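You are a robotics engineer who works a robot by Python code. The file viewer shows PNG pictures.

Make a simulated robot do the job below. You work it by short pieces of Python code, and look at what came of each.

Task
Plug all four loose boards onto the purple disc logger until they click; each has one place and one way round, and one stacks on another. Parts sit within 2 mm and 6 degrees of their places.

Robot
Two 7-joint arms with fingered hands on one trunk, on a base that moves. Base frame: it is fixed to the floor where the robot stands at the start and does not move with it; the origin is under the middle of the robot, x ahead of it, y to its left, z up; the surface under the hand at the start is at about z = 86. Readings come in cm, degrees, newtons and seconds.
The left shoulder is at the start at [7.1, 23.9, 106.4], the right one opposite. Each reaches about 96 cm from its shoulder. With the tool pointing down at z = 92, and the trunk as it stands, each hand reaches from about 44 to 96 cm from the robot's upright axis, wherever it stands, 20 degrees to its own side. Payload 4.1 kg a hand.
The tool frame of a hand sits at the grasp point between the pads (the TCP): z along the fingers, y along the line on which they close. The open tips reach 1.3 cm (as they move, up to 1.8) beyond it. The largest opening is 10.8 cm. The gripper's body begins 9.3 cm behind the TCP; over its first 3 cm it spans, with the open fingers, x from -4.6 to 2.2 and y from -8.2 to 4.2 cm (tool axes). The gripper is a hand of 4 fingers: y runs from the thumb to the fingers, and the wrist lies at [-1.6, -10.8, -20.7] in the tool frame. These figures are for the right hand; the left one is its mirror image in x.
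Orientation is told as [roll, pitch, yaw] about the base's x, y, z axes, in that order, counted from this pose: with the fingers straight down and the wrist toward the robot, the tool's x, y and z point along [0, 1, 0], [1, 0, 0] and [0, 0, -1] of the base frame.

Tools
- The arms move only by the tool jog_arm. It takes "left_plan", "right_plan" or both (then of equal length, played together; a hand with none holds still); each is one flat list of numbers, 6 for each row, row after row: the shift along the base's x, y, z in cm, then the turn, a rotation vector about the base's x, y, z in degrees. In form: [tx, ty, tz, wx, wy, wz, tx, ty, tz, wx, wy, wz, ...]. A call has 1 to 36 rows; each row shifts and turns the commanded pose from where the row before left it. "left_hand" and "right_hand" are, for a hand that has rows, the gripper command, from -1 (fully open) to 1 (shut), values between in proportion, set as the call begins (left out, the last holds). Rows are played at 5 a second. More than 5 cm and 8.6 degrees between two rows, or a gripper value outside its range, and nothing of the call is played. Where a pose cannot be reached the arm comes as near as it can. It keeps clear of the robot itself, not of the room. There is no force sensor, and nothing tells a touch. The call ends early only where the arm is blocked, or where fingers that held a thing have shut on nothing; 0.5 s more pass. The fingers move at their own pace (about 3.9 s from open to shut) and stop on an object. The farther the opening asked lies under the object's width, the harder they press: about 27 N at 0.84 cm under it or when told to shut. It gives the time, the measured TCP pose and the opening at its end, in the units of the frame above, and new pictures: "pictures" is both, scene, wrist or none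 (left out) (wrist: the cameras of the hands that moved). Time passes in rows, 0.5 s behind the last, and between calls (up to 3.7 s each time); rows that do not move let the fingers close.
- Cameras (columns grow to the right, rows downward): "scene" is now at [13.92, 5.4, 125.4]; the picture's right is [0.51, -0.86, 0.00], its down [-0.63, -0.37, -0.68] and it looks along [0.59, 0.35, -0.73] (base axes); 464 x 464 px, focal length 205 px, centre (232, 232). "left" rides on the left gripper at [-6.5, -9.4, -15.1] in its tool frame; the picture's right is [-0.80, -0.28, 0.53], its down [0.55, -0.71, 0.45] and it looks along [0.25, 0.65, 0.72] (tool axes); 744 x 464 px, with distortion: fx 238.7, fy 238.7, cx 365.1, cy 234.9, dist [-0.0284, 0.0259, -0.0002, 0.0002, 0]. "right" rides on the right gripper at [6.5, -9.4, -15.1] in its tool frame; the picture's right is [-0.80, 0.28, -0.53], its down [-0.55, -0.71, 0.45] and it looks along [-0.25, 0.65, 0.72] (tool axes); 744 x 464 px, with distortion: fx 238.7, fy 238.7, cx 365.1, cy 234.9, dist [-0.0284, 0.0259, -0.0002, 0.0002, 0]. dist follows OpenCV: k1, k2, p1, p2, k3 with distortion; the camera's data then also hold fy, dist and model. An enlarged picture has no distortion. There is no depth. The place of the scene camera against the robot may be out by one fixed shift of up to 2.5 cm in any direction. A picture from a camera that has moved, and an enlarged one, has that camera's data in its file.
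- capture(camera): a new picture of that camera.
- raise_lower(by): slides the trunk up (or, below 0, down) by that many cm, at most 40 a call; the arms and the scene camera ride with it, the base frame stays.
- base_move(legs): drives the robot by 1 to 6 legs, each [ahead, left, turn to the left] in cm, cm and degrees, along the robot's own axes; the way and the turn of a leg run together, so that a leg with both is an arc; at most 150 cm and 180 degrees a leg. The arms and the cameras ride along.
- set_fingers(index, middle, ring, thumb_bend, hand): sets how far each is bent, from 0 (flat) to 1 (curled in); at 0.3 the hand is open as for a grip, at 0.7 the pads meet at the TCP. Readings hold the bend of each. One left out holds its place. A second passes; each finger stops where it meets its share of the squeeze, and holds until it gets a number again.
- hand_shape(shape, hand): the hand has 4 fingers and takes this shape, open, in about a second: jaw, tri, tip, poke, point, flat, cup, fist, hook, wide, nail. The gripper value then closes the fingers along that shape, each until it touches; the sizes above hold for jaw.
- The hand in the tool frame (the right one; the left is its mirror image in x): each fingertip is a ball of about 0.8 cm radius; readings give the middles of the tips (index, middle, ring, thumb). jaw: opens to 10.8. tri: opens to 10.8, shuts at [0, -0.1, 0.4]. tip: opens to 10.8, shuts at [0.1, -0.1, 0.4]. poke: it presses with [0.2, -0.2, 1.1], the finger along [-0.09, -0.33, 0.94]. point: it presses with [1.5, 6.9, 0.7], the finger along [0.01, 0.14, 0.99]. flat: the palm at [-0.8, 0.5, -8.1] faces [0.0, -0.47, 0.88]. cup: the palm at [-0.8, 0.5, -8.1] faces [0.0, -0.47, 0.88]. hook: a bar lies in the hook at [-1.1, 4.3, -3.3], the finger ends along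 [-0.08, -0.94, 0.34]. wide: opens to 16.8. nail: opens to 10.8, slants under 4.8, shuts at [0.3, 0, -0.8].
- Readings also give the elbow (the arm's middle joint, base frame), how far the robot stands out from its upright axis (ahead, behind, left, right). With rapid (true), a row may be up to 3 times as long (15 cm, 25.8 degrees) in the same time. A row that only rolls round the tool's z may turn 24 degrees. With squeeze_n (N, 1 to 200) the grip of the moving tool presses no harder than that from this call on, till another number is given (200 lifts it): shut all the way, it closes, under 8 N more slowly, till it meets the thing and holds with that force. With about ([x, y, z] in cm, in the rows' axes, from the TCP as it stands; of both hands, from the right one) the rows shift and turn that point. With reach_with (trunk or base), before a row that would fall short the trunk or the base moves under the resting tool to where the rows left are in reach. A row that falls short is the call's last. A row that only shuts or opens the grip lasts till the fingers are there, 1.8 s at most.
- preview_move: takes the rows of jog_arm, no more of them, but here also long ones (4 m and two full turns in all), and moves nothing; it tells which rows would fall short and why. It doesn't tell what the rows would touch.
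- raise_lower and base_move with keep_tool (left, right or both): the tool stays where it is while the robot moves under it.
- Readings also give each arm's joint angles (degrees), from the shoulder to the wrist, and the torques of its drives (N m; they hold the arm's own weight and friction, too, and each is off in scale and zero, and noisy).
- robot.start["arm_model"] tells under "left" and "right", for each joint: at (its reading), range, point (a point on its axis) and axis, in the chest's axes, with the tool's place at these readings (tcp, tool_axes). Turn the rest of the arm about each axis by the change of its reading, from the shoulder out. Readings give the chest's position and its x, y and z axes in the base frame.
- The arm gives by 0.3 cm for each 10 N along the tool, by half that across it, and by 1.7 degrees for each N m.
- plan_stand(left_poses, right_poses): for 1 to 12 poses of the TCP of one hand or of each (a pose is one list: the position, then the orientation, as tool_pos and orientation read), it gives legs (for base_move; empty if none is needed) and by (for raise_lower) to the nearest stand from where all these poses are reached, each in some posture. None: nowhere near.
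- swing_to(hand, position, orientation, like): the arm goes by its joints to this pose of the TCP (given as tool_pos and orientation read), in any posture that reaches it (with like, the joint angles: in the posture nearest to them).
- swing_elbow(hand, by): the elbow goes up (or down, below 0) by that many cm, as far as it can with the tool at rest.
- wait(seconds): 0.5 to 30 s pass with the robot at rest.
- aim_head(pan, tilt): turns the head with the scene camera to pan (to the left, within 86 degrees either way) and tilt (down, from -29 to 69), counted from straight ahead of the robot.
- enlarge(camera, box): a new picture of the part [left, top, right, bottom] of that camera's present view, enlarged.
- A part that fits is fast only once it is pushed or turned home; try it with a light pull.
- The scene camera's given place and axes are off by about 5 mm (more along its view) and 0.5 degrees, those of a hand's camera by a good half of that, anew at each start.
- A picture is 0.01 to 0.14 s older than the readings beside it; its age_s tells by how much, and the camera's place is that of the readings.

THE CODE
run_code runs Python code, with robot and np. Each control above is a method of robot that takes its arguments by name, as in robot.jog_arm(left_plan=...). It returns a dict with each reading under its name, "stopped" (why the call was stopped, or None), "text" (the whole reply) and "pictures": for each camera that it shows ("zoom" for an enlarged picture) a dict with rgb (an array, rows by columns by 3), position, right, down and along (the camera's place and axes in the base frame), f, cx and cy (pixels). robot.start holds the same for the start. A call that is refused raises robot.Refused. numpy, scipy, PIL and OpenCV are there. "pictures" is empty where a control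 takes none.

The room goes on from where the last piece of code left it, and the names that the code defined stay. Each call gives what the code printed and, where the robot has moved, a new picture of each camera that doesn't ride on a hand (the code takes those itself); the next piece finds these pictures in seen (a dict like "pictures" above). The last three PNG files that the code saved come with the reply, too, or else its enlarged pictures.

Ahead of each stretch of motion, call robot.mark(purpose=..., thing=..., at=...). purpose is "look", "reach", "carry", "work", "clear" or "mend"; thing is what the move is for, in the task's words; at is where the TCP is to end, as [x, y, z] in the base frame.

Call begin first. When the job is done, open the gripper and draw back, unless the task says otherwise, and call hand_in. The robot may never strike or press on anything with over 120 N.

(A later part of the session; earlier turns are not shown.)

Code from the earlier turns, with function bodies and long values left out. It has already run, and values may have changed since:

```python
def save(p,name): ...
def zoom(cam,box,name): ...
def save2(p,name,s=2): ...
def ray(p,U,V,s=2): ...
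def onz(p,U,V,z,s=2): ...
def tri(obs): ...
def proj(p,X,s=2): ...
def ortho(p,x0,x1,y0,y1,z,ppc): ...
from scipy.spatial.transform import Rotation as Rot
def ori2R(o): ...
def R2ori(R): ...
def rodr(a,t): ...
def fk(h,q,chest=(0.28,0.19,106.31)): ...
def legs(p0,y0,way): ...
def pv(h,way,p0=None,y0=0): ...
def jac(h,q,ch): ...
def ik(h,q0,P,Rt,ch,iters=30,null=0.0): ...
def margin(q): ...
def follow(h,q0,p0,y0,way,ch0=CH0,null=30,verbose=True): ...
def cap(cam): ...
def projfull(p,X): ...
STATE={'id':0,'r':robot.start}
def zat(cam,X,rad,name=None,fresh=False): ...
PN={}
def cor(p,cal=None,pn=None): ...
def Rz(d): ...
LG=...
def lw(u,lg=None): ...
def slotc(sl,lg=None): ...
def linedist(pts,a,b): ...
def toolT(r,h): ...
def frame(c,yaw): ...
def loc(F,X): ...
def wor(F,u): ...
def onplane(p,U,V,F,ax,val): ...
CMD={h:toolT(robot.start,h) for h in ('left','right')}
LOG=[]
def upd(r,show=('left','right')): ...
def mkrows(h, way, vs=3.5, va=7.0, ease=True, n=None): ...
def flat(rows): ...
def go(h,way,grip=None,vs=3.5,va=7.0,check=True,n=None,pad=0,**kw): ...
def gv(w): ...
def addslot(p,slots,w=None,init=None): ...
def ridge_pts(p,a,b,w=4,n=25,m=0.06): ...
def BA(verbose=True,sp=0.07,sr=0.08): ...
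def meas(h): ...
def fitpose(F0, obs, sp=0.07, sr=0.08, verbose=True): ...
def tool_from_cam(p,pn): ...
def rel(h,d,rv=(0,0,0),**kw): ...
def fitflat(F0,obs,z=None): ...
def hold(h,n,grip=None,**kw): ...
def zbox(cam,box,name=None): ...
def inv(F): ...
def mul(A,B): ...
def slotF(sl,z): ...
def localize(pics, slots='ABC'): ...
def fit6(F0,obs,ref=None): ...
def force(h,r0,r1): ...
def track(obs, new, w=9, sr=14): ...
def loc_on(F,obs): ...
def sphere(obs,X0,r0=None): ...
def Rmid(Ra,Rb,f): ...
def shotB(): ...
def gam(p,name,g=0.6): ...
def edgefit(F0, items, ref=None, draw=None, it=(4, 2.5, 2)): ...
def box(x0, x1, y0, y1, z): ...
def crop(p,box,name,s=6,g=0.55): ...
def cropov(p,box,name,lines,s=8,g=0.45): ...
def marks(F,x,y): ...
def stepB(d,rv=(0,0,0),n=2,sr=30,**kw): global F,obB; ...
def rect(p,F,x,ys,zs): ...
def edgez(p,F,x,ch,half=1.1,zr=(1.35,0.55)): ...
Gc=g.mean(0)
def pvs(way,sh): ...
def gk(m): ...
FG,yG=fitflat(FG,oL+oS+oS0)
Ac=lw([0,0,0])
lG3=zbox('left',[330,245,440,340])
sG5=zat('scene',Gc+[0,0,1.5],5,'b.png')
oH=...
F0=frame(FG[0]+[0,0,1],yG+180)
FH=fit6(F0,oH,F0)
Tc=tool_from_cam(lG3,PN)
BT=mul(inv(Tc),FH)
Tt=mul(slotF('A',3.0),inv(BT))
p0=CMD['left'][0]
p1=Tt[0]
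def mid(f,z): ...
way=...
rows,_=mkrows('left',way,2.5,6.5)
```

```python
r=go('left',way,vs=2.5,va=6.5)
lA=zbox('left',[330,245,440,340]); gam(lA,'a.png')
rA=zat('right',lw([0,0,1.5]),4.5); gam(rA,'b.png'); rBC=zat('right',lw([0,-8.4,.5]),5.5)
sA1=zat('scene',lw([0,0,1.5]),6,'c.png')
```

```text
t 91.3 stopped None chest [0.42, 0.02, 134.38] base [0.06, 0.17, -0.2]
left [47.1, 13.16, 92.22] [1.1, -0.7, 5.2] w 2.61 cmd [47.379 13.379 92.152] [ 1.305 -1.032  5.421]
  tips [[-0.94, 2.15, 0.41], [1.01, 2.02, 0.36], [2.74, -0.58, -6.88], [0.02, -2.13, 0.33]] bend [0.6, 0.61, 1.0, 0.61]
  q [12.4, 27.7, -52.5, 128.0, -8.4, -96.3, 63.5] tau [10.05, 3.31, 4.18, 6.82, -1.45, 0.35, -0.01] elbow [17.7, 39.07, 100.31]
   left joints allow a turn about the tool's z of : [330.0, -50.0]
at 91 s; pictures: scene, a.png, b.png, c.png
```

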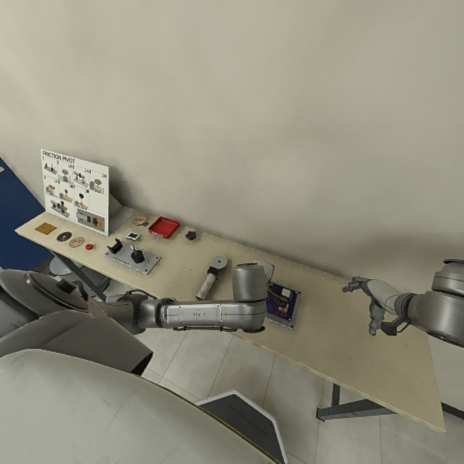

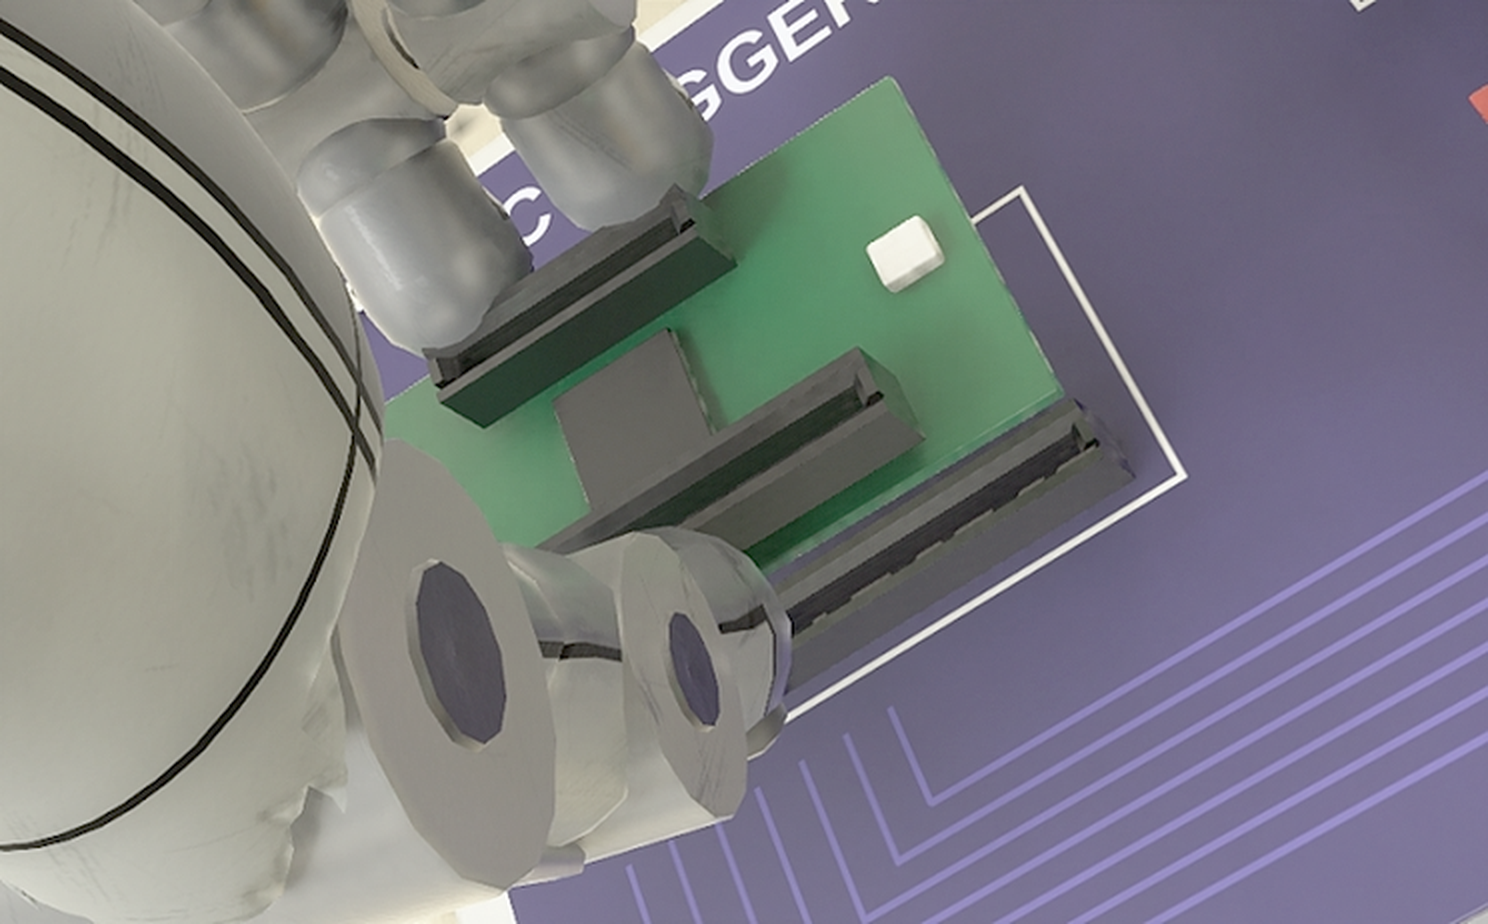

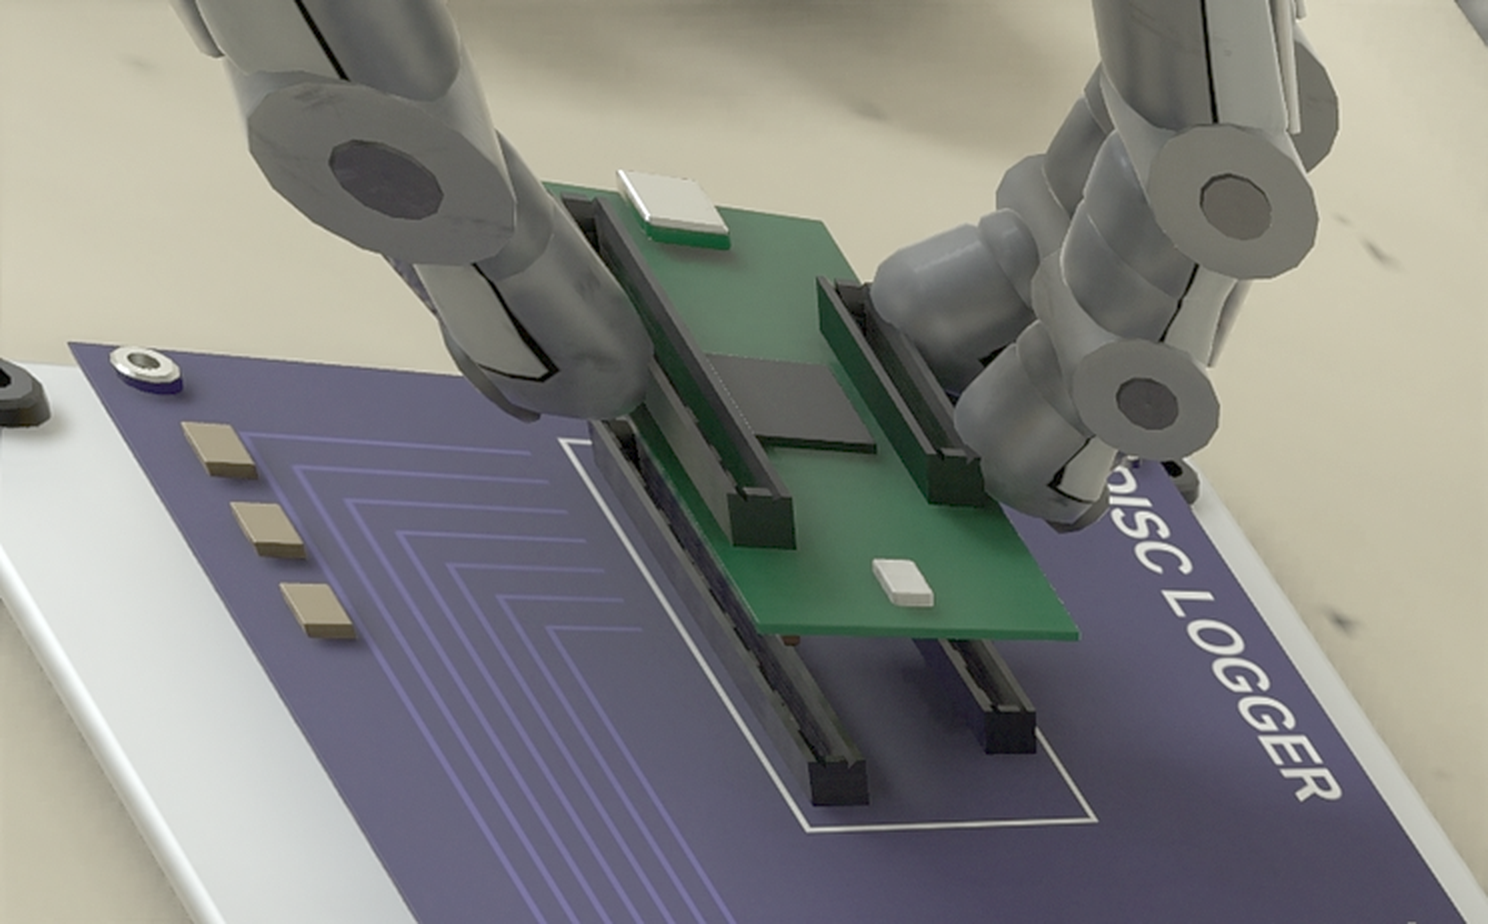

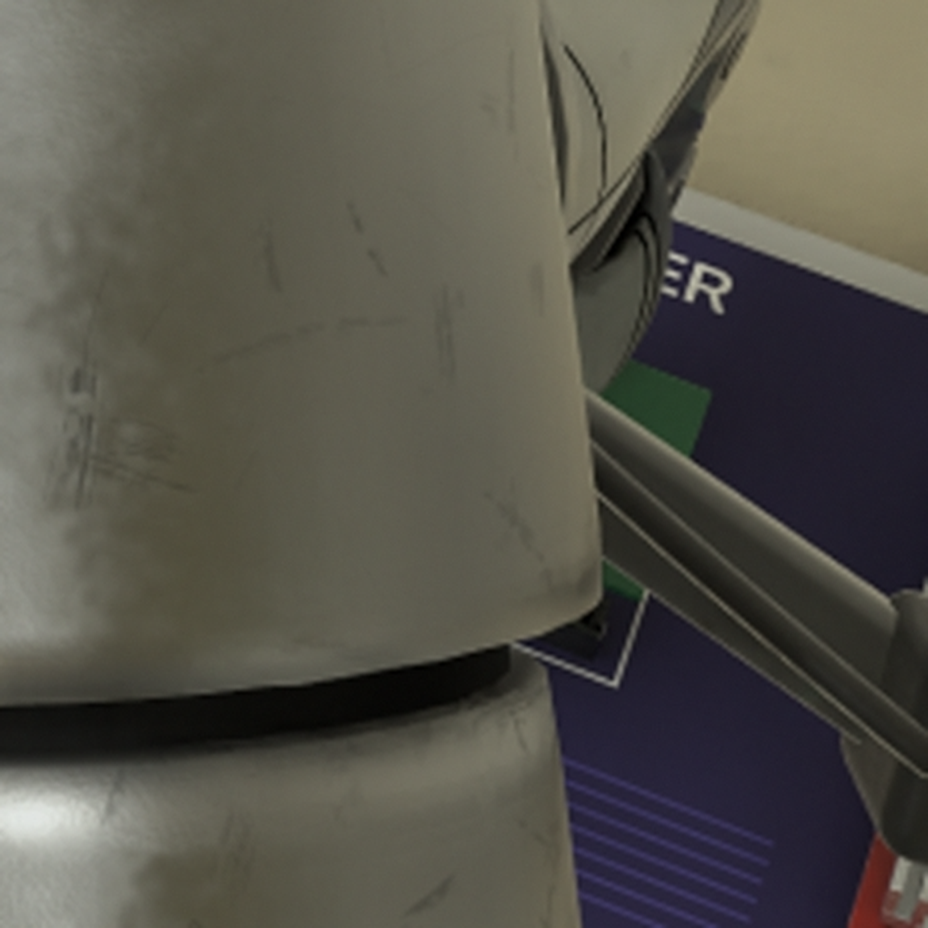

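```python
SA=slotF('A',0); ax,ay=LG['A'][2:]
lW=zat('left',lw([0,-5,0]),7.5); gam(lW,'a.png')
loc_on(SA,[(lA,[ax,-ay,0],1021,189),(lA,[-ax,-ay,0],1182,475)])
loc_on(SA,[(rA,[-ax,-ay,0],808,829),(rA,[ax,-ay,0],1093,819),(rA,[-ax,ay,0],562,439)])
localize([lA,lW],'A'); localize([rA],'A')
oA=[(lA,[1.6,-3.2,0],890,74),(lA,[-1.6,-3.2,0],1059,389),(lA,[1.39,-1.33,.7],675,184),(lA,[1.39,1.33,.7],422,350),(lA,[.83,1.33,0],485,428),(lA,[.83,-1.33,0],737,264),(lA,[-.83,-2.13,.7],858,347),(lA,[-1.38,-2.13,0],925,438),
(rA,[-1.6,-3.2,0],757,624),(rA,[1.6,-3.2,0],1079,631),(rA,[1.6,3.2,0],820,221),(rA,[-1.6,3.2,0],543,181)]
FH=fit6(slotF('A',3),oA,SA)
for U,V,z in [(811,805,0),(869,803,0),(808,762,.7),(866,760,.7),(986,753,0),(1035,752,0),(985,711,.7),(1036,711,.7)]: print(onplane(rA,U,V,SA,2,z))
print('blade',onplane(rA,792,643,FH,2,-.9))
print('top sockets',[onplane(rA,U,V,FH,2,0) for U,V in [(733,545),(795,549),(929,503),(984,506)]])
```

```text
('left', 50) [-0.005  0.075 -0.043 -0.021 -0.005 -0.002] [-0.4 -0.1  0.4  0.2]
('right', 50) [ 0.021  0.12  -0.047 -0.022 -0.019 -0.028] [-0.4 -0.1  1.1  0.5 -0.5 -0.1]
loc ('left', 50) [-0.031  0.016  0.004  0.    -0.005  0.021] n [25, 24] rms px 0.1181055388925647
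loc ('right', 50) [-0.025  0.08  -0.017 -0.063 -0.018 -0.005] n [4, 25, 25] rms px 0.04186663625677803
px [ -2.   -1.8  -2.9   6.9  -0.9  -4.1  -0.3  -6.8  -0.3  -6.3   0.3  -1.8
  -0.6   7.7  -0.8   4.    7.4   0.9   9.8  -1.1  24.    7.2 -38.8   4.4]
in ref [-0.086 -0.026  3.095] [ 1.505 -1.817 -1.169]
[-1.392 -2.794  0.   ]
[-0.789 -2.787 -0.   ]
[-1.382 -2.832  0.7  ]
[-0.788 -2.814  0.7  ]
[ 0.823 -1.998  0.   ]
[ 1.393 -1.991  0.   ]
[ 0.819 -2.025  0.7  ]
[ 1.398 -2.024  0.7  ]
blade [-1.181 -2.504 -0.9  ]
top sockets [array([-1.455, -2.051,  0.   ]), array([-0.897, -2.077,  0.   ]), array([ 0.715, -1.277,  0.   ]), array([ 1.281, -1.28 ,  0.   ])]
at 91 s; pictures: a.png
```

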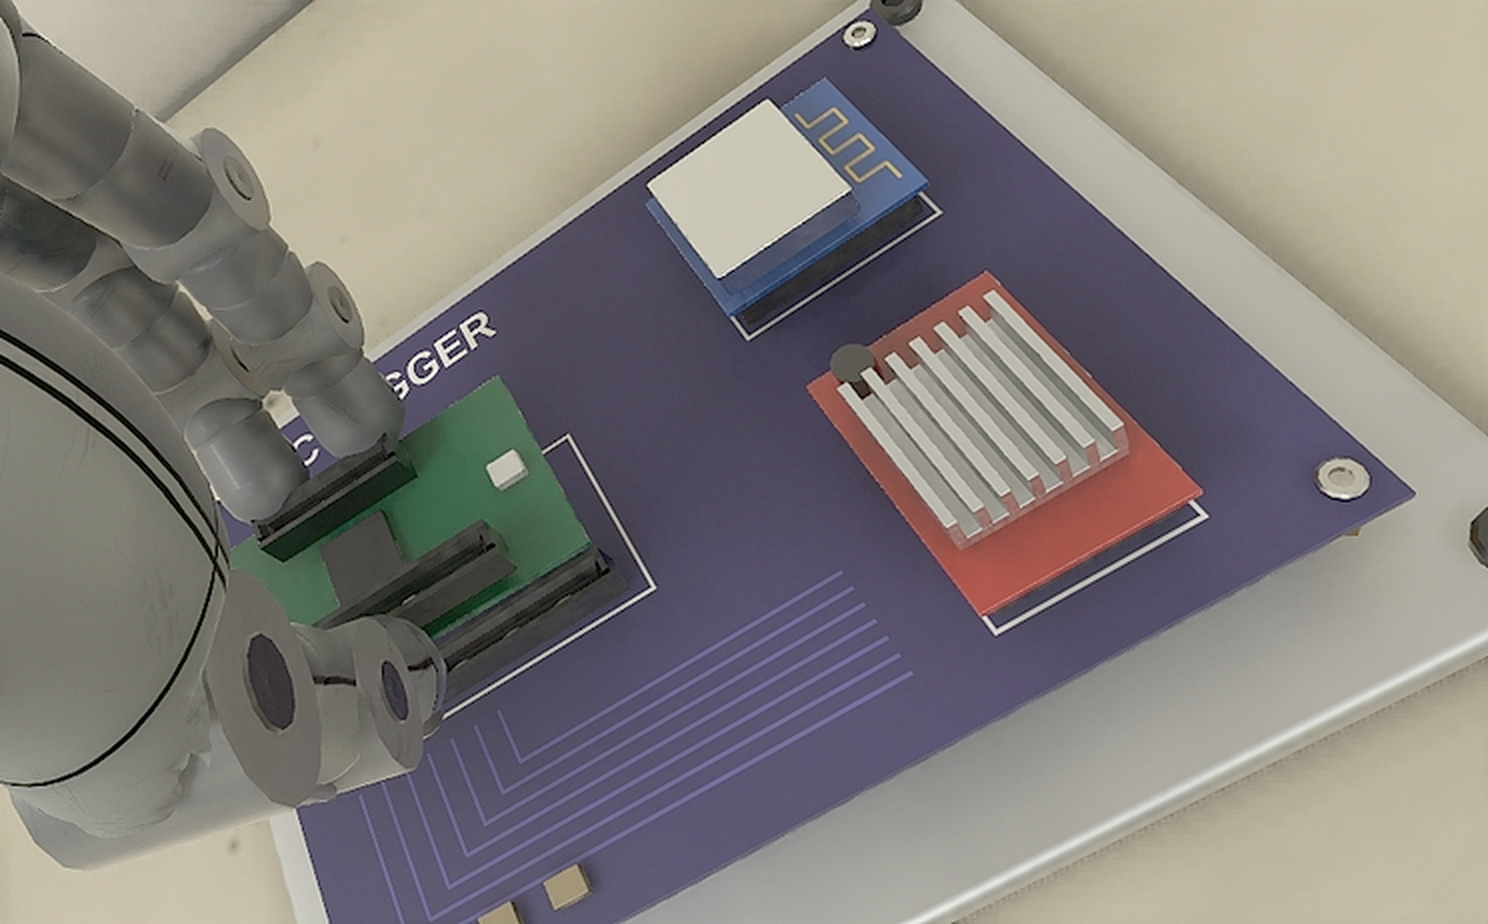

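```python
def oc(sl,sx,sy): return [LG[sl][0]+sx*LG[sl][2],LG[sl][1]+sy*LG[sl][3],0]
loc_on(SA,[(lA,oc('A',1,-1),1021,189),(lA,oc('A',-1,-1),1182,475),(lW,oc('B',-1,1),749,338),(lW,oc('B',-1,-1),939,213),(lW,oc('C',-1,1),995,632),(lW,oc('C',-1,-1),1204,516)])
oA=oA[:11]+[(rA,[-1.39,-2.12,0],733,545),(rA,[-.82,-2.12,0],795,549),(rA,[.82,-1.32,0],929,503),(rA,[.82,1.33,.7],817,277)]
FH=fit6(slotF('A',3),oA,SA)
fit6(slotF('A',3),oA[:8],SA);fit6(slotF('A',3),oA[8:],SA);
```

```text
('left', 50) [-0.015  0.064 -0.085 -0.03  -0.004 -0.013] [-0.3  0.3  0.1  0.  -0.8  0.3  0.7 -0.3  0.3 -0.2 -0.  -0.2]
px [-1.9  1.2 -1.4 -0.5  0.1 -2.4  0.5 -1.2  0.4  1.   1.3  1.2  0.4  1.1
  0.9 -0.6 -0.2 -1.6  1.5  0.   1.2 -0.3 -0.5  1.3 -0.3  0.3 -0.2  1.4
 -1.5 -1.3]
in ref [-0.238 -0.041  3.152] [2.213 0.259 0.174]
px [-1.2  0.6 -1.  -0.2 -0.1 -2.8 -0.1 -1.1  0.1  1.4  1.4  1.1  0.   1.1
  0.9 -0.1]
in ref [-0.271 -0.058  3.204] [2.062 0.466 0.112]
px [ 0.5 -1.9  0.2  0.   1.  -0.2  0.2  1.2  0.   0.2 -0.7  1.5 -1.2 -0.7]
in ref [-0.19   0.1    3.043] [2.478 0.362 0.2  ]
at 91 s; pictures: none, as the robot has not moved
```

```python
def corr(h,Fnow,Fgoal): 
    return mul(mul(Fgoal,inv(Fnow)),CMD[h])
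Tt=corr('left',FH,slotF('A',1.95))
r=go('left',[Tt],n=4)
def views(z=1.5):
    l=zbox('left',[330,245,440,340]); gam(l,'a.png'); rr=zat('right',lw([0,0,z]),4.5); gam(rr,'b.png'); return l,rr
lB,rB=views()
```

```text
t 92.6 stopped None chest [0.43, 0.01, 134.39] base [0.06, 0.17, -0.2]
left [47.46, 13.16, 91.03] [-0.7, -1.1, 5.3] w 2.6 cmd [47.605 13.475 90.947] [-0.902 -1.341  5.298]
  tips [[-0.94, 2.15, 0.41], [1.01, 2.02, 0.36], [2.74, -0.58, -6.88], [0.02, -2.13, 0.33]] bend [0.6, 0.61, 1.0, 0.61]
  q [11.3, 28.6, -52.4, 126.7, -8.2, -92.1, 65.0] tau [9.89, 3.06, 4.59, 6.62, -1.49, 0.43, 0.04] elbow [16.88, 40.08, 100.55]
   left joints allow a turn about the tool's z of : [330.0, -60.0]
at 93 s; pictures: scene, a.png, b.png
```

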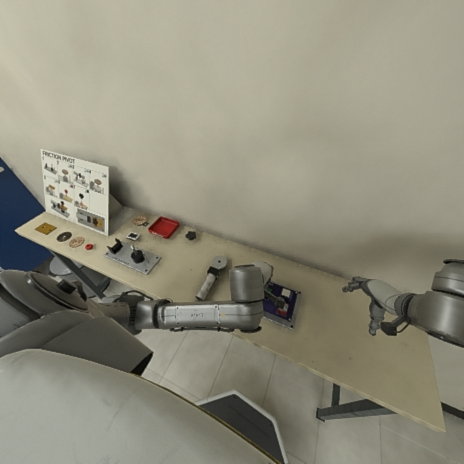

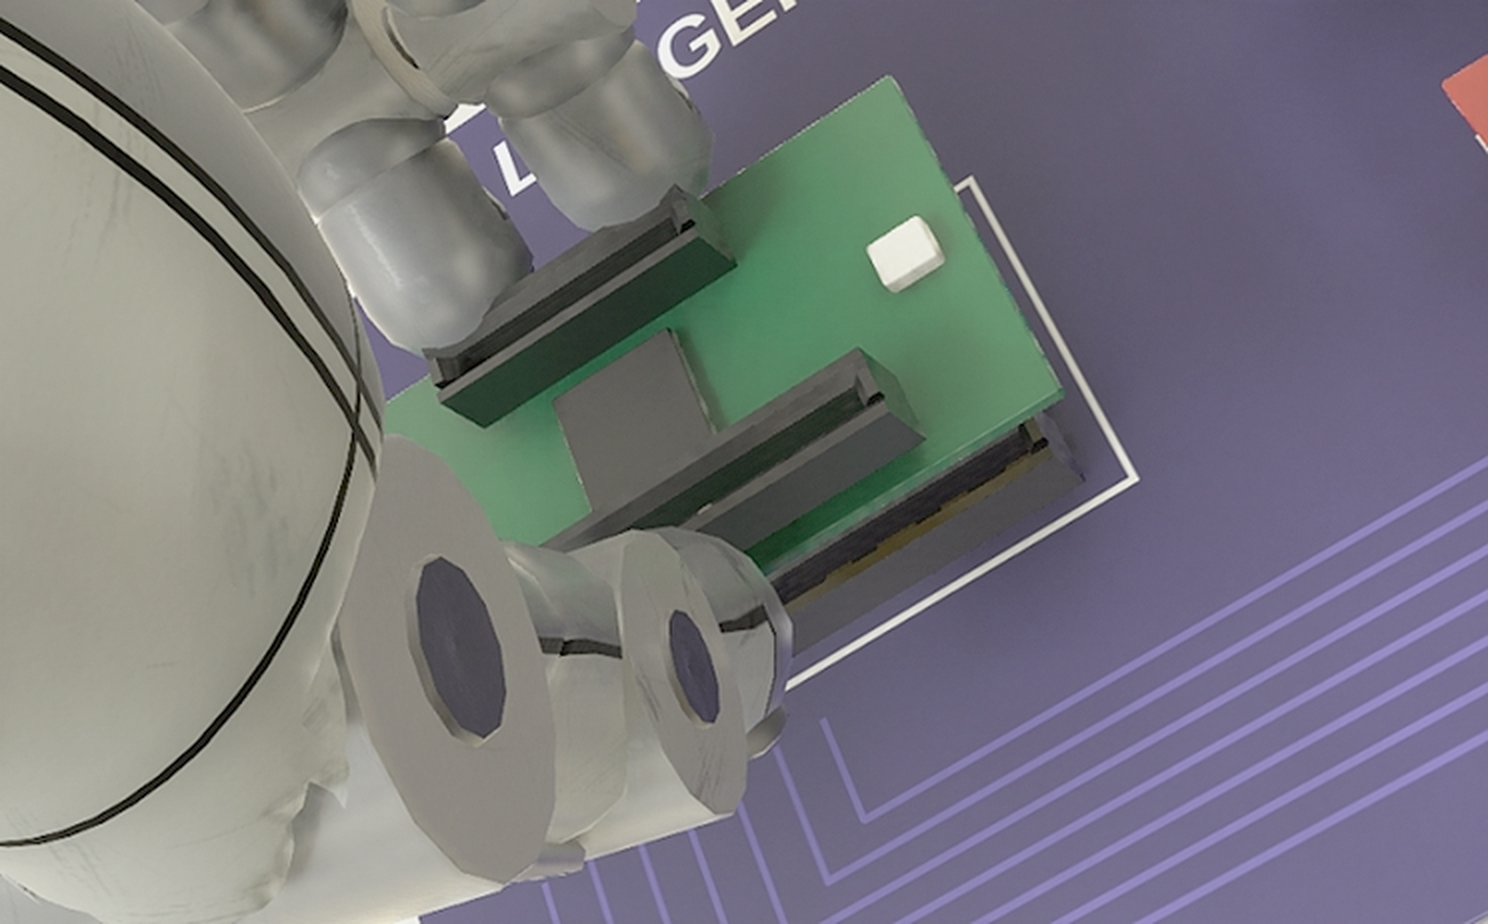

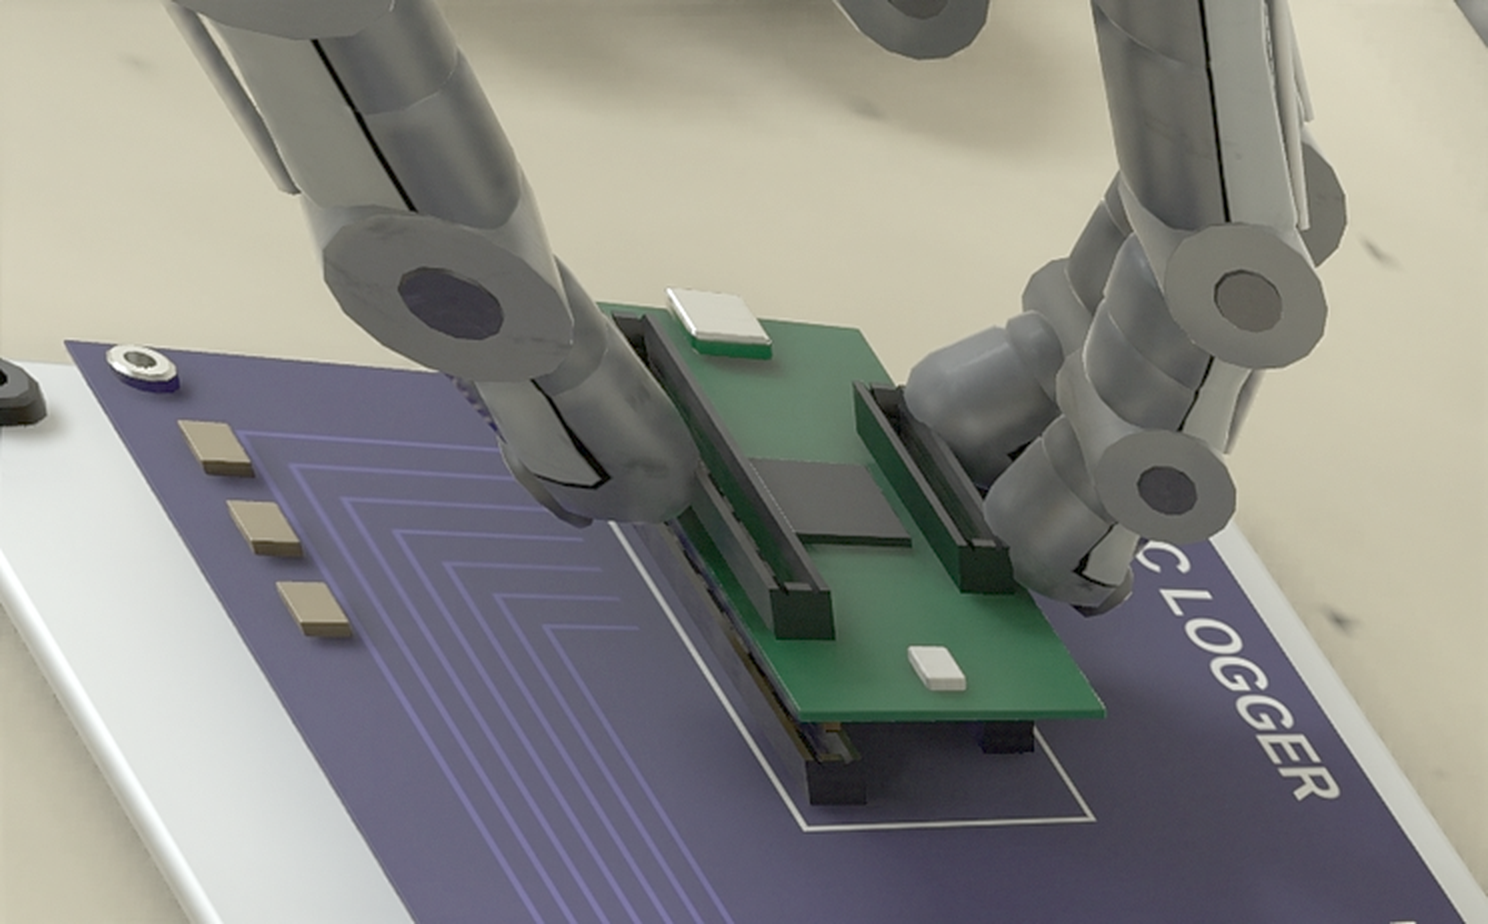

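```python
lW=zat('left',lw([0,-5,0]),7.5); gam(lW,'a.png')
loc_on(SA,[(lB,oc('A',1,-1),971,179),(lB,oc('A',-1,-1),1135,478)])
loc_on(SA,[(rB,oc('A',-1,-1),805,828),(rB,oc('A',1,-1),1091,818)])
print(proj(cor(lW),wor(SA,[oc('B',-1,1),oc('B',-1,-1),oc('C',-1,1),oc('C',-1,-1)])))
LM={'pcb':onplane(rA,67,342,SA,2,0)}; print(LM)
loc_on(SA,[(rB,oc('A',-1,-1),805,828),(rB,oc('A',1,-1),1091,818),(rB,LM['pcb'],63,340)])
oB=[(lB,)+o[1:] for o in oA[:8]]+[(rB,[-1.6,-3.2,0],801,712),(rB,[1.6,-3.2,0],1105,709),(rB,[1.6,3.2,0],856,328),(rB,[-1.39,-2.12,0],775,638),(rB,[-.82,-2.12,0],834,639),(rB,[.82,-1.32,0],962,591),(rB,[.82,1.33,.7],852,381)]
FH=fit6(slotF('A',2),oB,SA)
```

```text
('left', 51) [-0.053  0.069  0.016 -0.017 -0.012  0.006] [ 0.1  0.2 -0.1 -0.1]
('right', 51) [-0.003  0.097 -0.006 -0.038 -0.002 -0.016] [-0.7 -0.2  0.7  0.4]
[[ 756.52   341.253]
 [ 948.896  218.821]
 [1002.251  635.484]
 [1213.54   520.589]]
{'pcb': array([-5.491,  4.139,  0.   ])}
('right', 51) [ 0.01   0.106 -0.018 -0.038 -0.009 -0.006] [-0.6 -0.   0.6  0.5 -0.  -0.2]
px [-2.3  1.3 -0.6 -0.6 -0.1 -2.3 -0.2 -0.8 -0.4  1.3  1.   1.3  1.3  1.2
  1.6 -0.6 -1.5 -2.4  1.1 -0.3  1.  -0.1  0.9  0.4  0.6  0.4 -1.   2.
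 -0.  -0.9]
in ref [ 0.059 -0.113  1.926] [ 0.453 -0.128  0.244]
at 93 s; pictures: a.png
```

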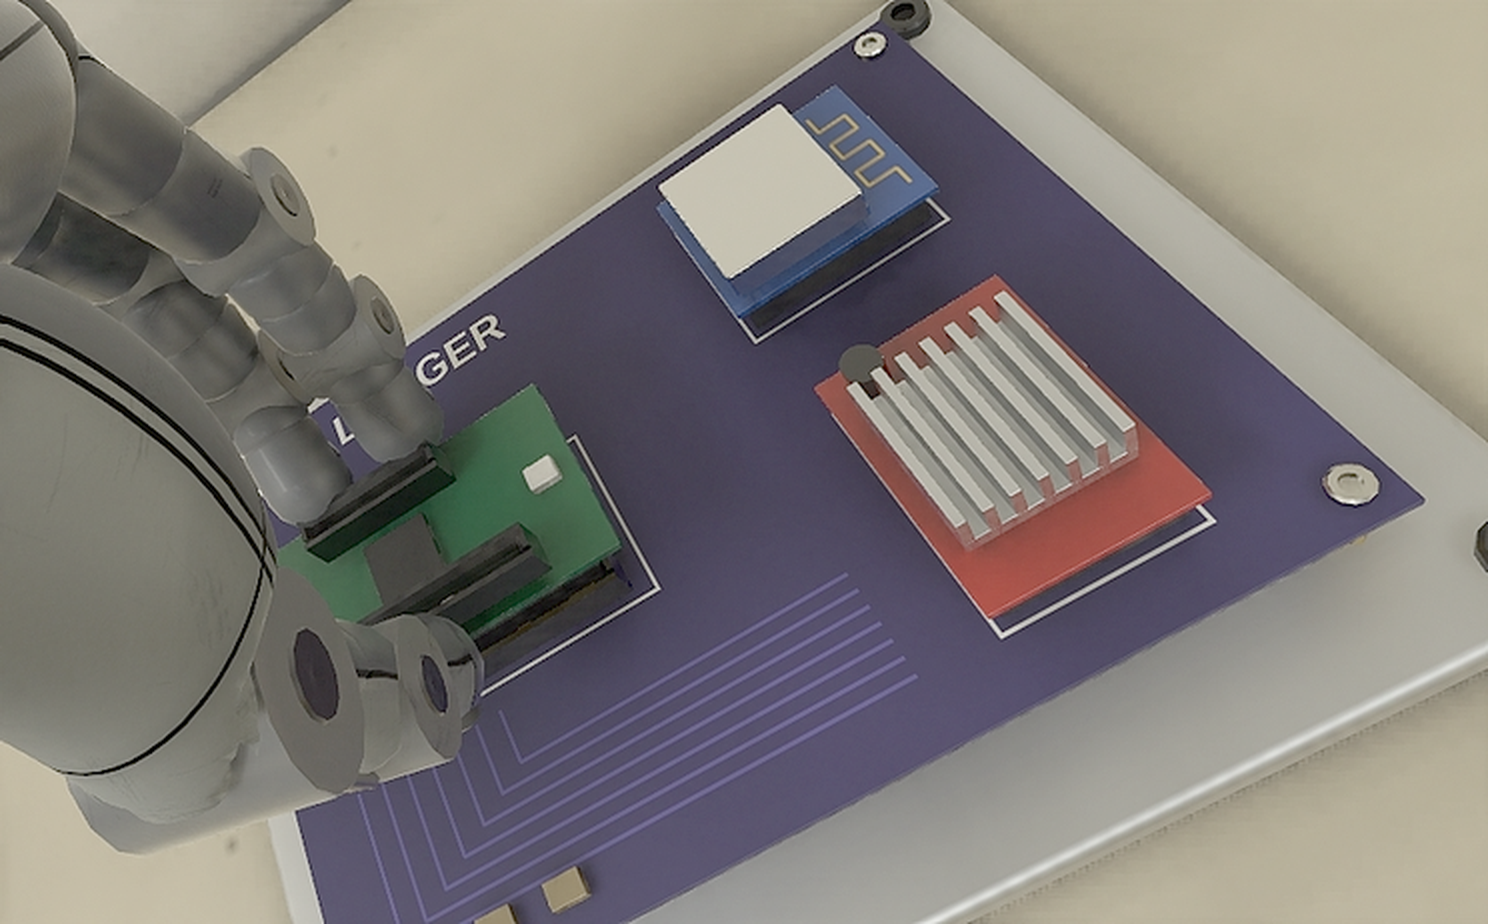

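```python
Rfree=LOG[-1]
robot.mark(purpose='work',thing='green board',at=[float(v) for v in Ac+[0,0,1.9]])
T1=corr('left',FH,slotF('A',1.72)); T2=corr('left',FH,slotF('A',1.15))
r=go('left',[T1,T2],n=5)
lC,rC=views(); force('left',Rfree,LOG[-1])
```

```text
t 94.1 stopped None chest [0.38, -0.02, 134.4] base [0.06, 0.17, -0.2]
left [47.37, 13.26, 90.42] [-1.3, -1.4, 5.2] w 2.76 cmd [47.535 13.587 90.169] [-1.358 -1.225  5.063]
  tips [[-0.97, 1.98, 0.5], [1.01, 2.02, 0.36], [2.74, -0.58, -6.88], [0.08, -1.98, 0.23]] bend [0.61, 0.61, 1.0, 0.6]
  q [10.5, 29.0, -52.2, 126.1, -8.7, -90.3, 65.2] tau [8.11, 3.83, 3.42, 4.94, -0.57, -0.17, -0.1] elbow [16.34, 40.02, 100.66]
   left joints allow a turn about the tool's z of : [330.0, -60.0]
force on tool [ 1.6 -0.6  5. ]
at 94 s; pictures: scene, a.png, b.png
```

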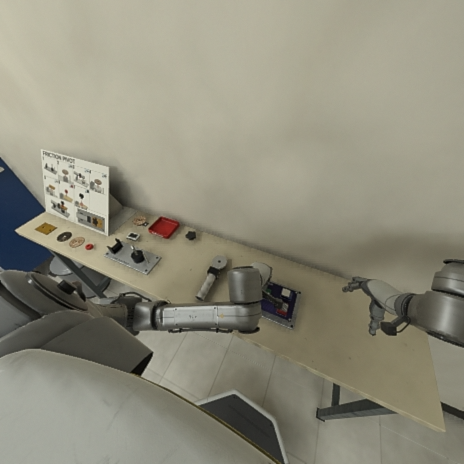

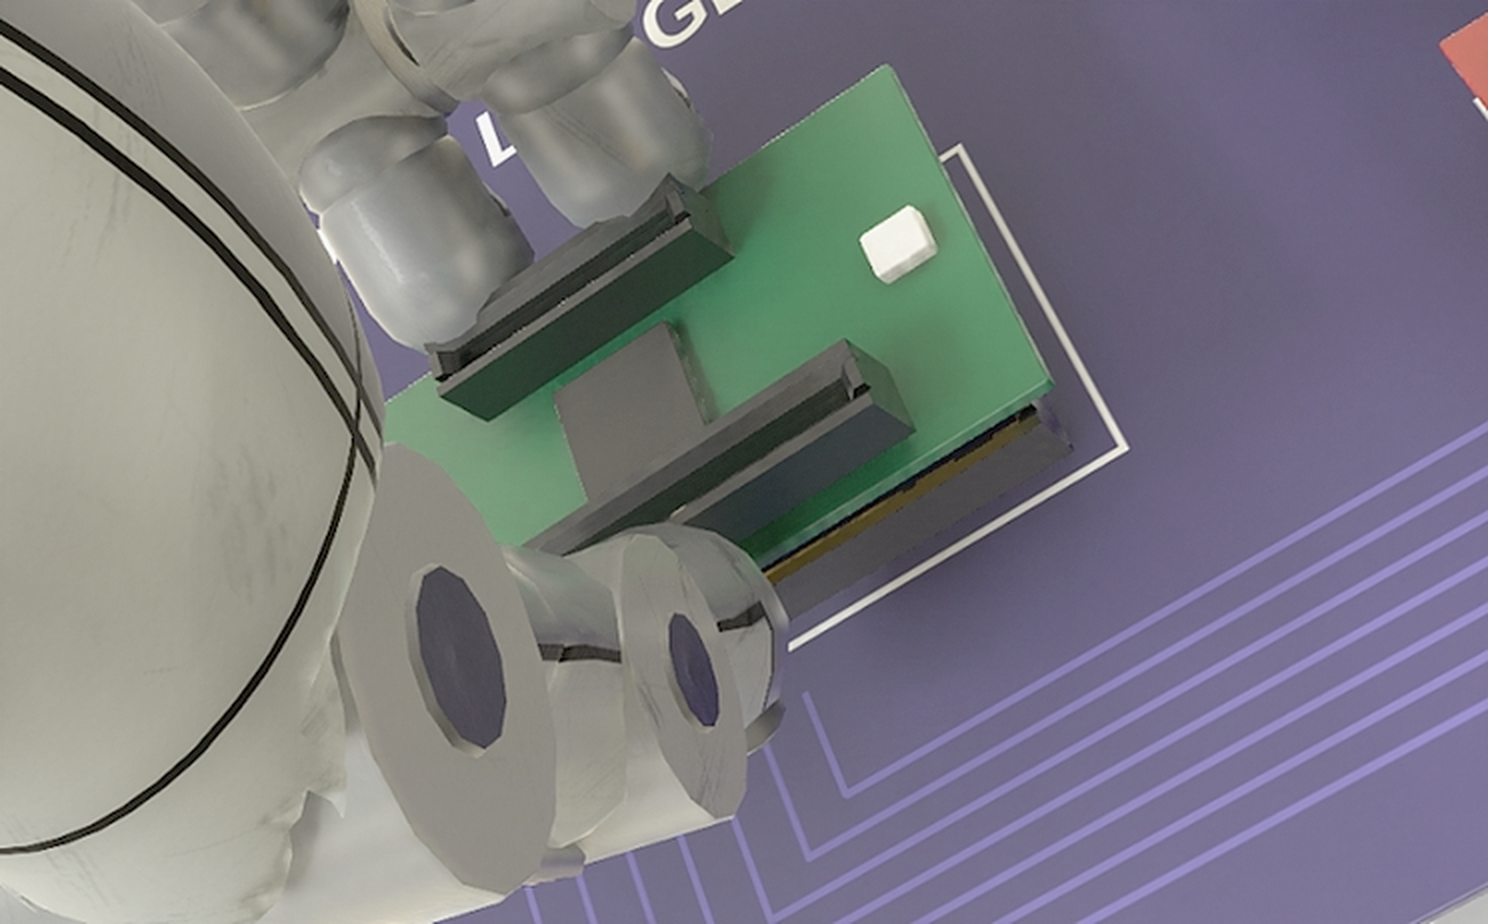

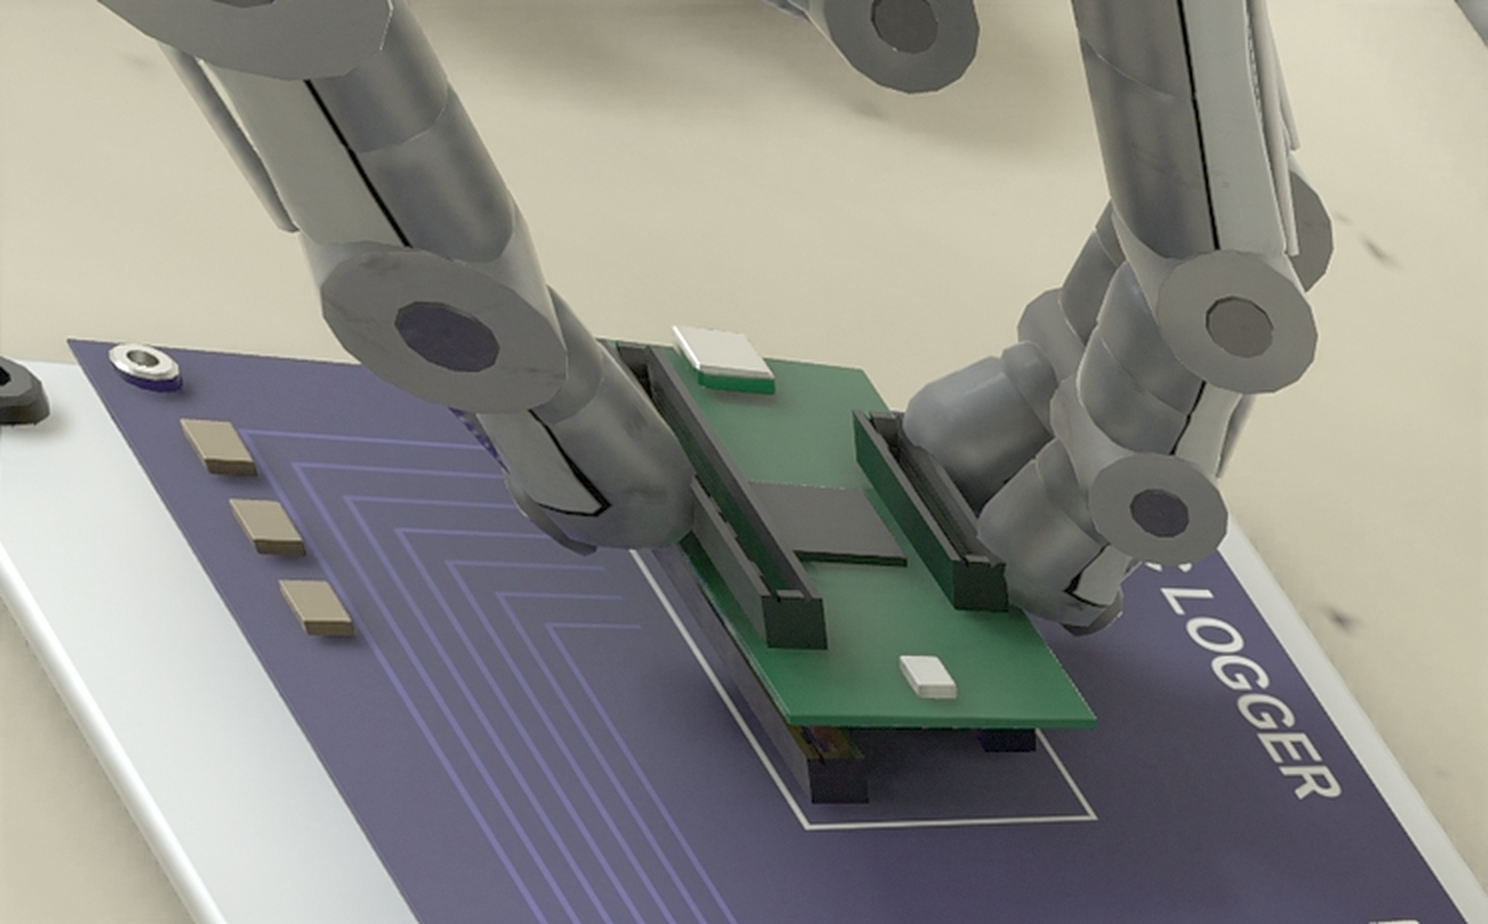

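```python
LOCR=[(rB,oc('A',-1,-1),805,828),(rB,oc('A',1,-1),1091,818),(rB,LM['pcb'],63,340)]
LOCL=[(lB,oc('A',1,-1),971,179),(lB,oc('A',-1,-1),1135,478)]
loc_on(SA,track(LOCR,{'right':rC},w=14))
loc_on(SA,[(lC,oc('A',1,-1),960,147),(lC,oc('A',-1,-1),1124,448),(lC,oc('C',1,1)+np.array([0.02,.02,1.03]),1439,43)])
oC=[(lC,[1.6,-3.2,0],887,64),(lC,[-1.6,-3.2,0],1049,378),(lC,[1.39,-1.33,.7],670,174),(lC,[1.39,1.33,.7],424,345),(lC,[.83,1.33,0],487,421),(lC,[.83,-1.33,0],734,256),(lC,[-.83,-2.13,.7],846,339),(lC,[-1.38,-2.13,0],915,430),
(rC,[-1.6,-3.2,0],788,716),(rC,[1.6,-3.2,0],1096,718),(rC,[1.6,3.2,0],861,369),(rC,[-1.39,-2.12,0],767,647),(rC,[-.82,-2.12,0],827,649),(rC,[.82,-1.32,0],955,608),(rC,[.82,1.33,.7],852,410)]
FC=fit6(slotF('A',2),oC,SA)
```

```text
('right', 52) [ 0.003  0.116 -0.017 -0.035 -0.013 -0.007] [-0.4  0.5  0.4  0.2  0.  -0.4]
('left', 52) [ 0.001  0.051 -0.083 -0.005 -0.012  0.04 ] [-1.   0.7 -0.7 -1.1  1.5  0.6]
px [-2.4 -0.2 -1.9  1.2 -0.1 -0.5 -0.1 -2.3  1.5  1.1  1.7  0.6  0.1  0.8
  1.8 -0.8  0.3 -2.5  0.6  0.6 -0.1 -0.9  0.6  0.7 -0.6  0.7 -0.1  1.8
 -0.6 -1.2]
in ref [ 0.015 -0.019  1.523] [-2.877  0.757 -0.705]
at 94 s; pictures: none, as the robot has not moved
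```

```python
z1=zat('right',lw([-1.1,-2.7,.8]),1.5); gam(z1,'a.png',.45)
z2=zat('left',lw([-1.1,-2.3,.8]),1.5); gam(z2,'b.png',.45)
print(proj(cor(z1),wor(FC,[[-1.1,-2.6,-.9],[-1.1,-2.5,-.9]])))
print(onplane(rB,832,731,FH,2,-.9),onplane(rB,832,731,FH,1,-2.6))
```

```text
[[770.837 513.145]
 [760.341 496.891]]
[-1.101 -2.589 -0.9  ] [-1.105 -2.6   -0.889]
at 94 s; pictures: a.png, b.png
```

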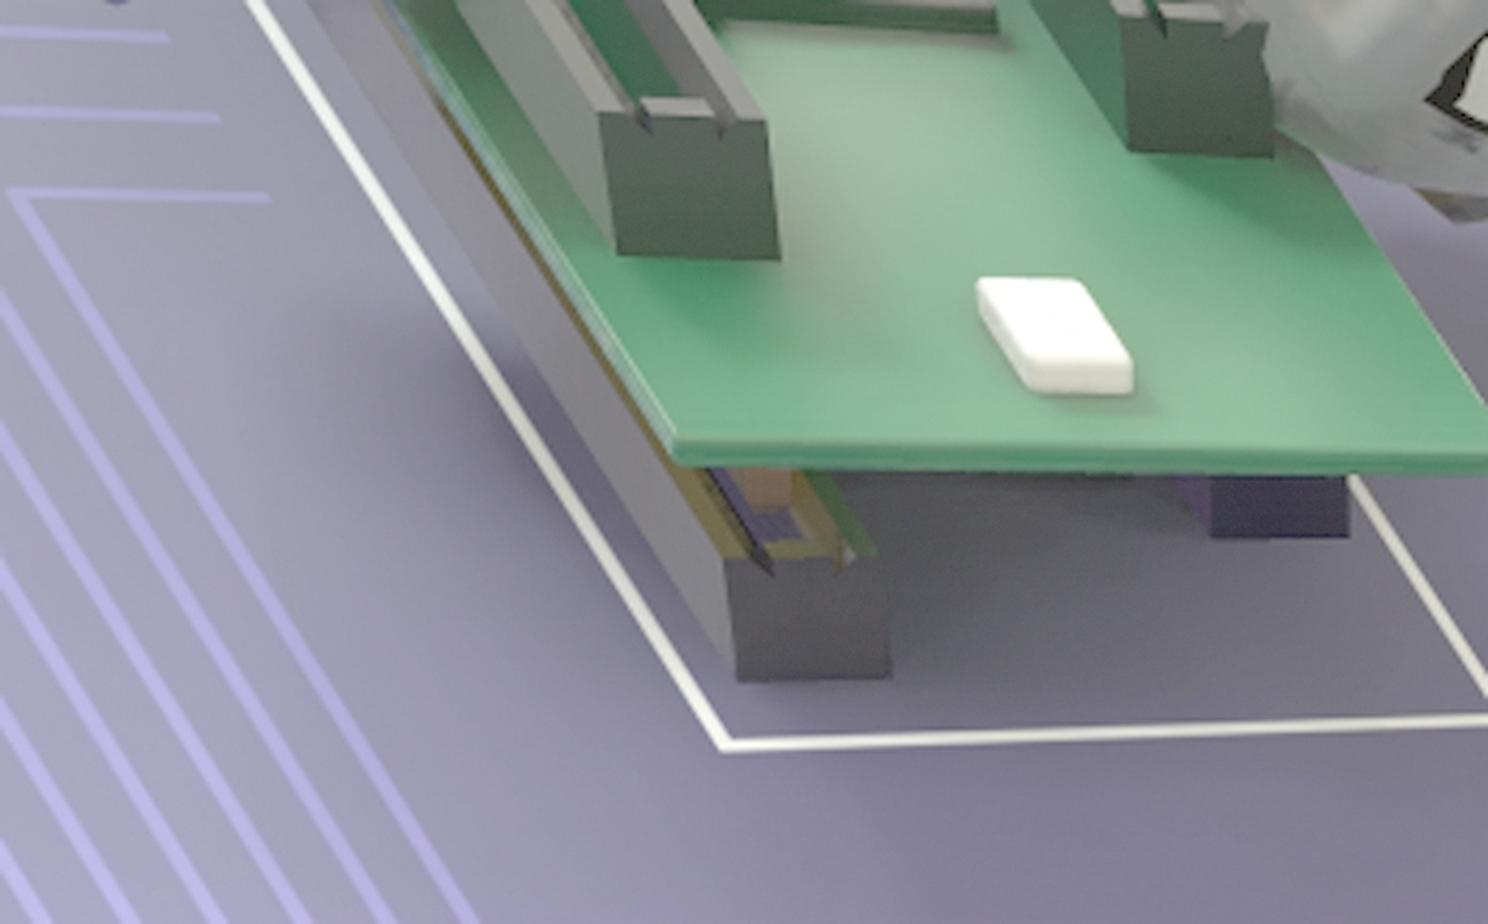

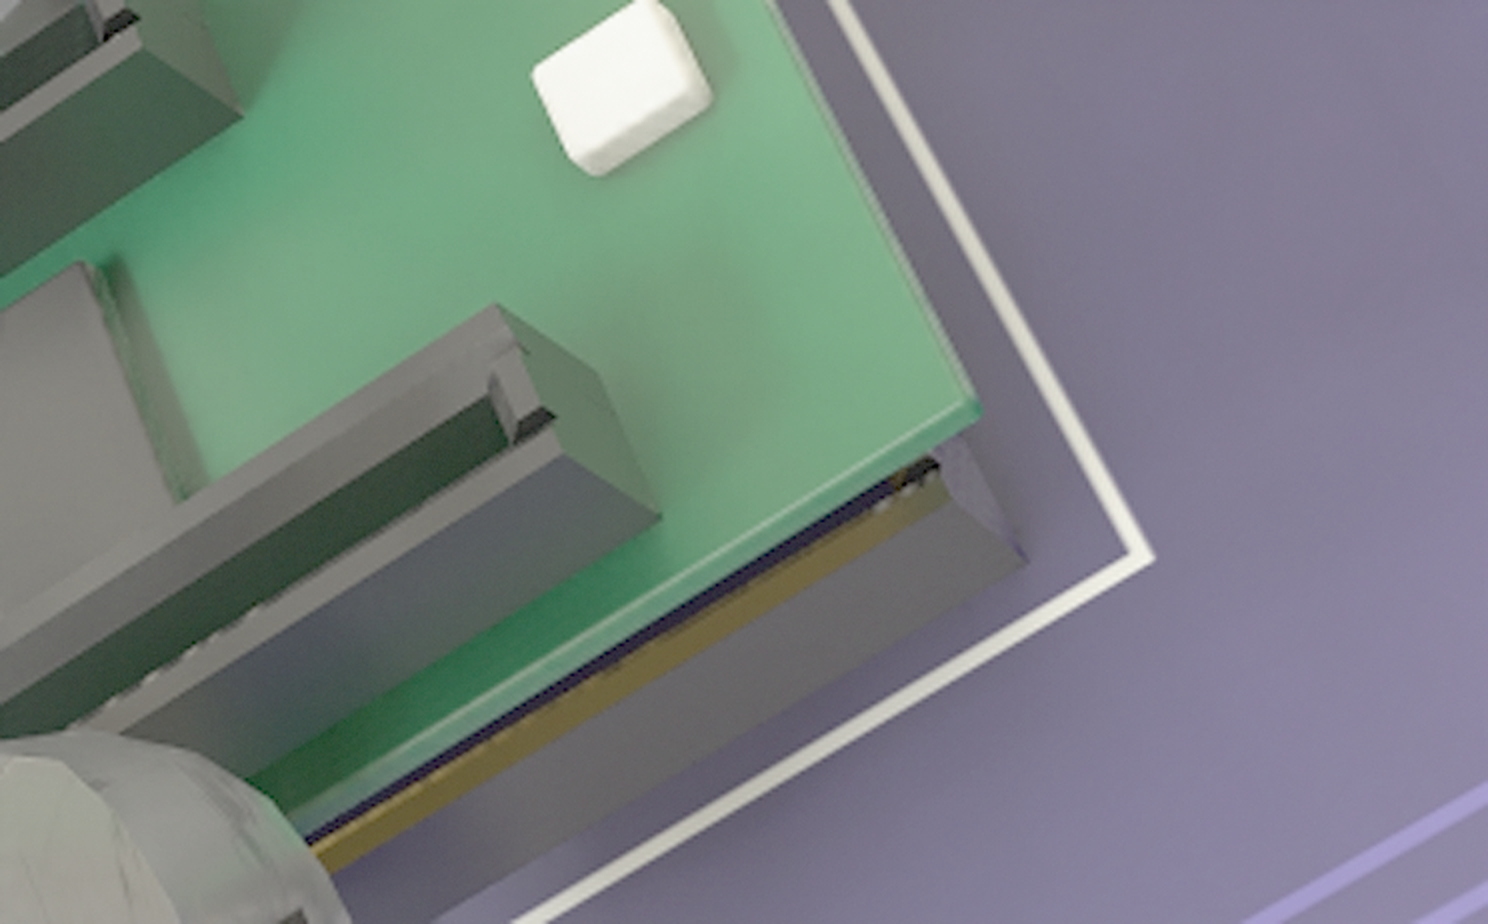

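```python
def nudge(h,d=(0,0,0),rv=(0,0,0),piv=None,F=None,**kw):
    F=SA if F is None else F
    R=Rot.from_rotvec(F[1]@np.radians(rv)).as_matrix(); P,R0=CMD[h]; piv=P-[0,0,1.2] if piv is None else piv
    return go(h,[(piv+R@(P-piv)+F[1]@np.array(d,float),R@R0)],**kw)
r=nudge('left',[0,0,-0.35],[2.2,0,0.3],n=4)
lD,rD=views(); force('left',Rfree,LOG[-1])
LOCL=[(lC,oc('A',1,-1),960,147),(lC,oc('A',-1,-1),1124,448),(lC,oc('C',1,1)+np.array([0.02,.02,1.03]),1439,43)]
```

```text
t 95.4 stopped None chest [0.25, -0.12, 134.54] base [0.06, 0.17, -0.2]
left [47.36, 13.22, 90.31] [0.7, -1.1, 5.2] w 2.74 cmd [47.541 13.541 89.818] [ 0.842 -1.172  5.317]
  tips [[-0.97, 1.98, 0.5], [1.01, 2.02, 0.36], [2.74, -0.58, -6.88], [0.07, -2.11, 0.34]] bend [0.61, 0.61, 1.0, 0.6]
  q [11.3, 28.3, -53.1, 125.3, -9.4, -92.1, 64.7] tau [7.39, 3.26, 2.6, 4.37, 0.0, 0.12, -0.03] elbow [16.86, 39.73, 100.6]
   left joints allow a turn about the tool's z of : [330.0, -60.0]
force on tool [1.1 1.2 7.8]
at 95 s; pictures: scene, a.png, b.png
```

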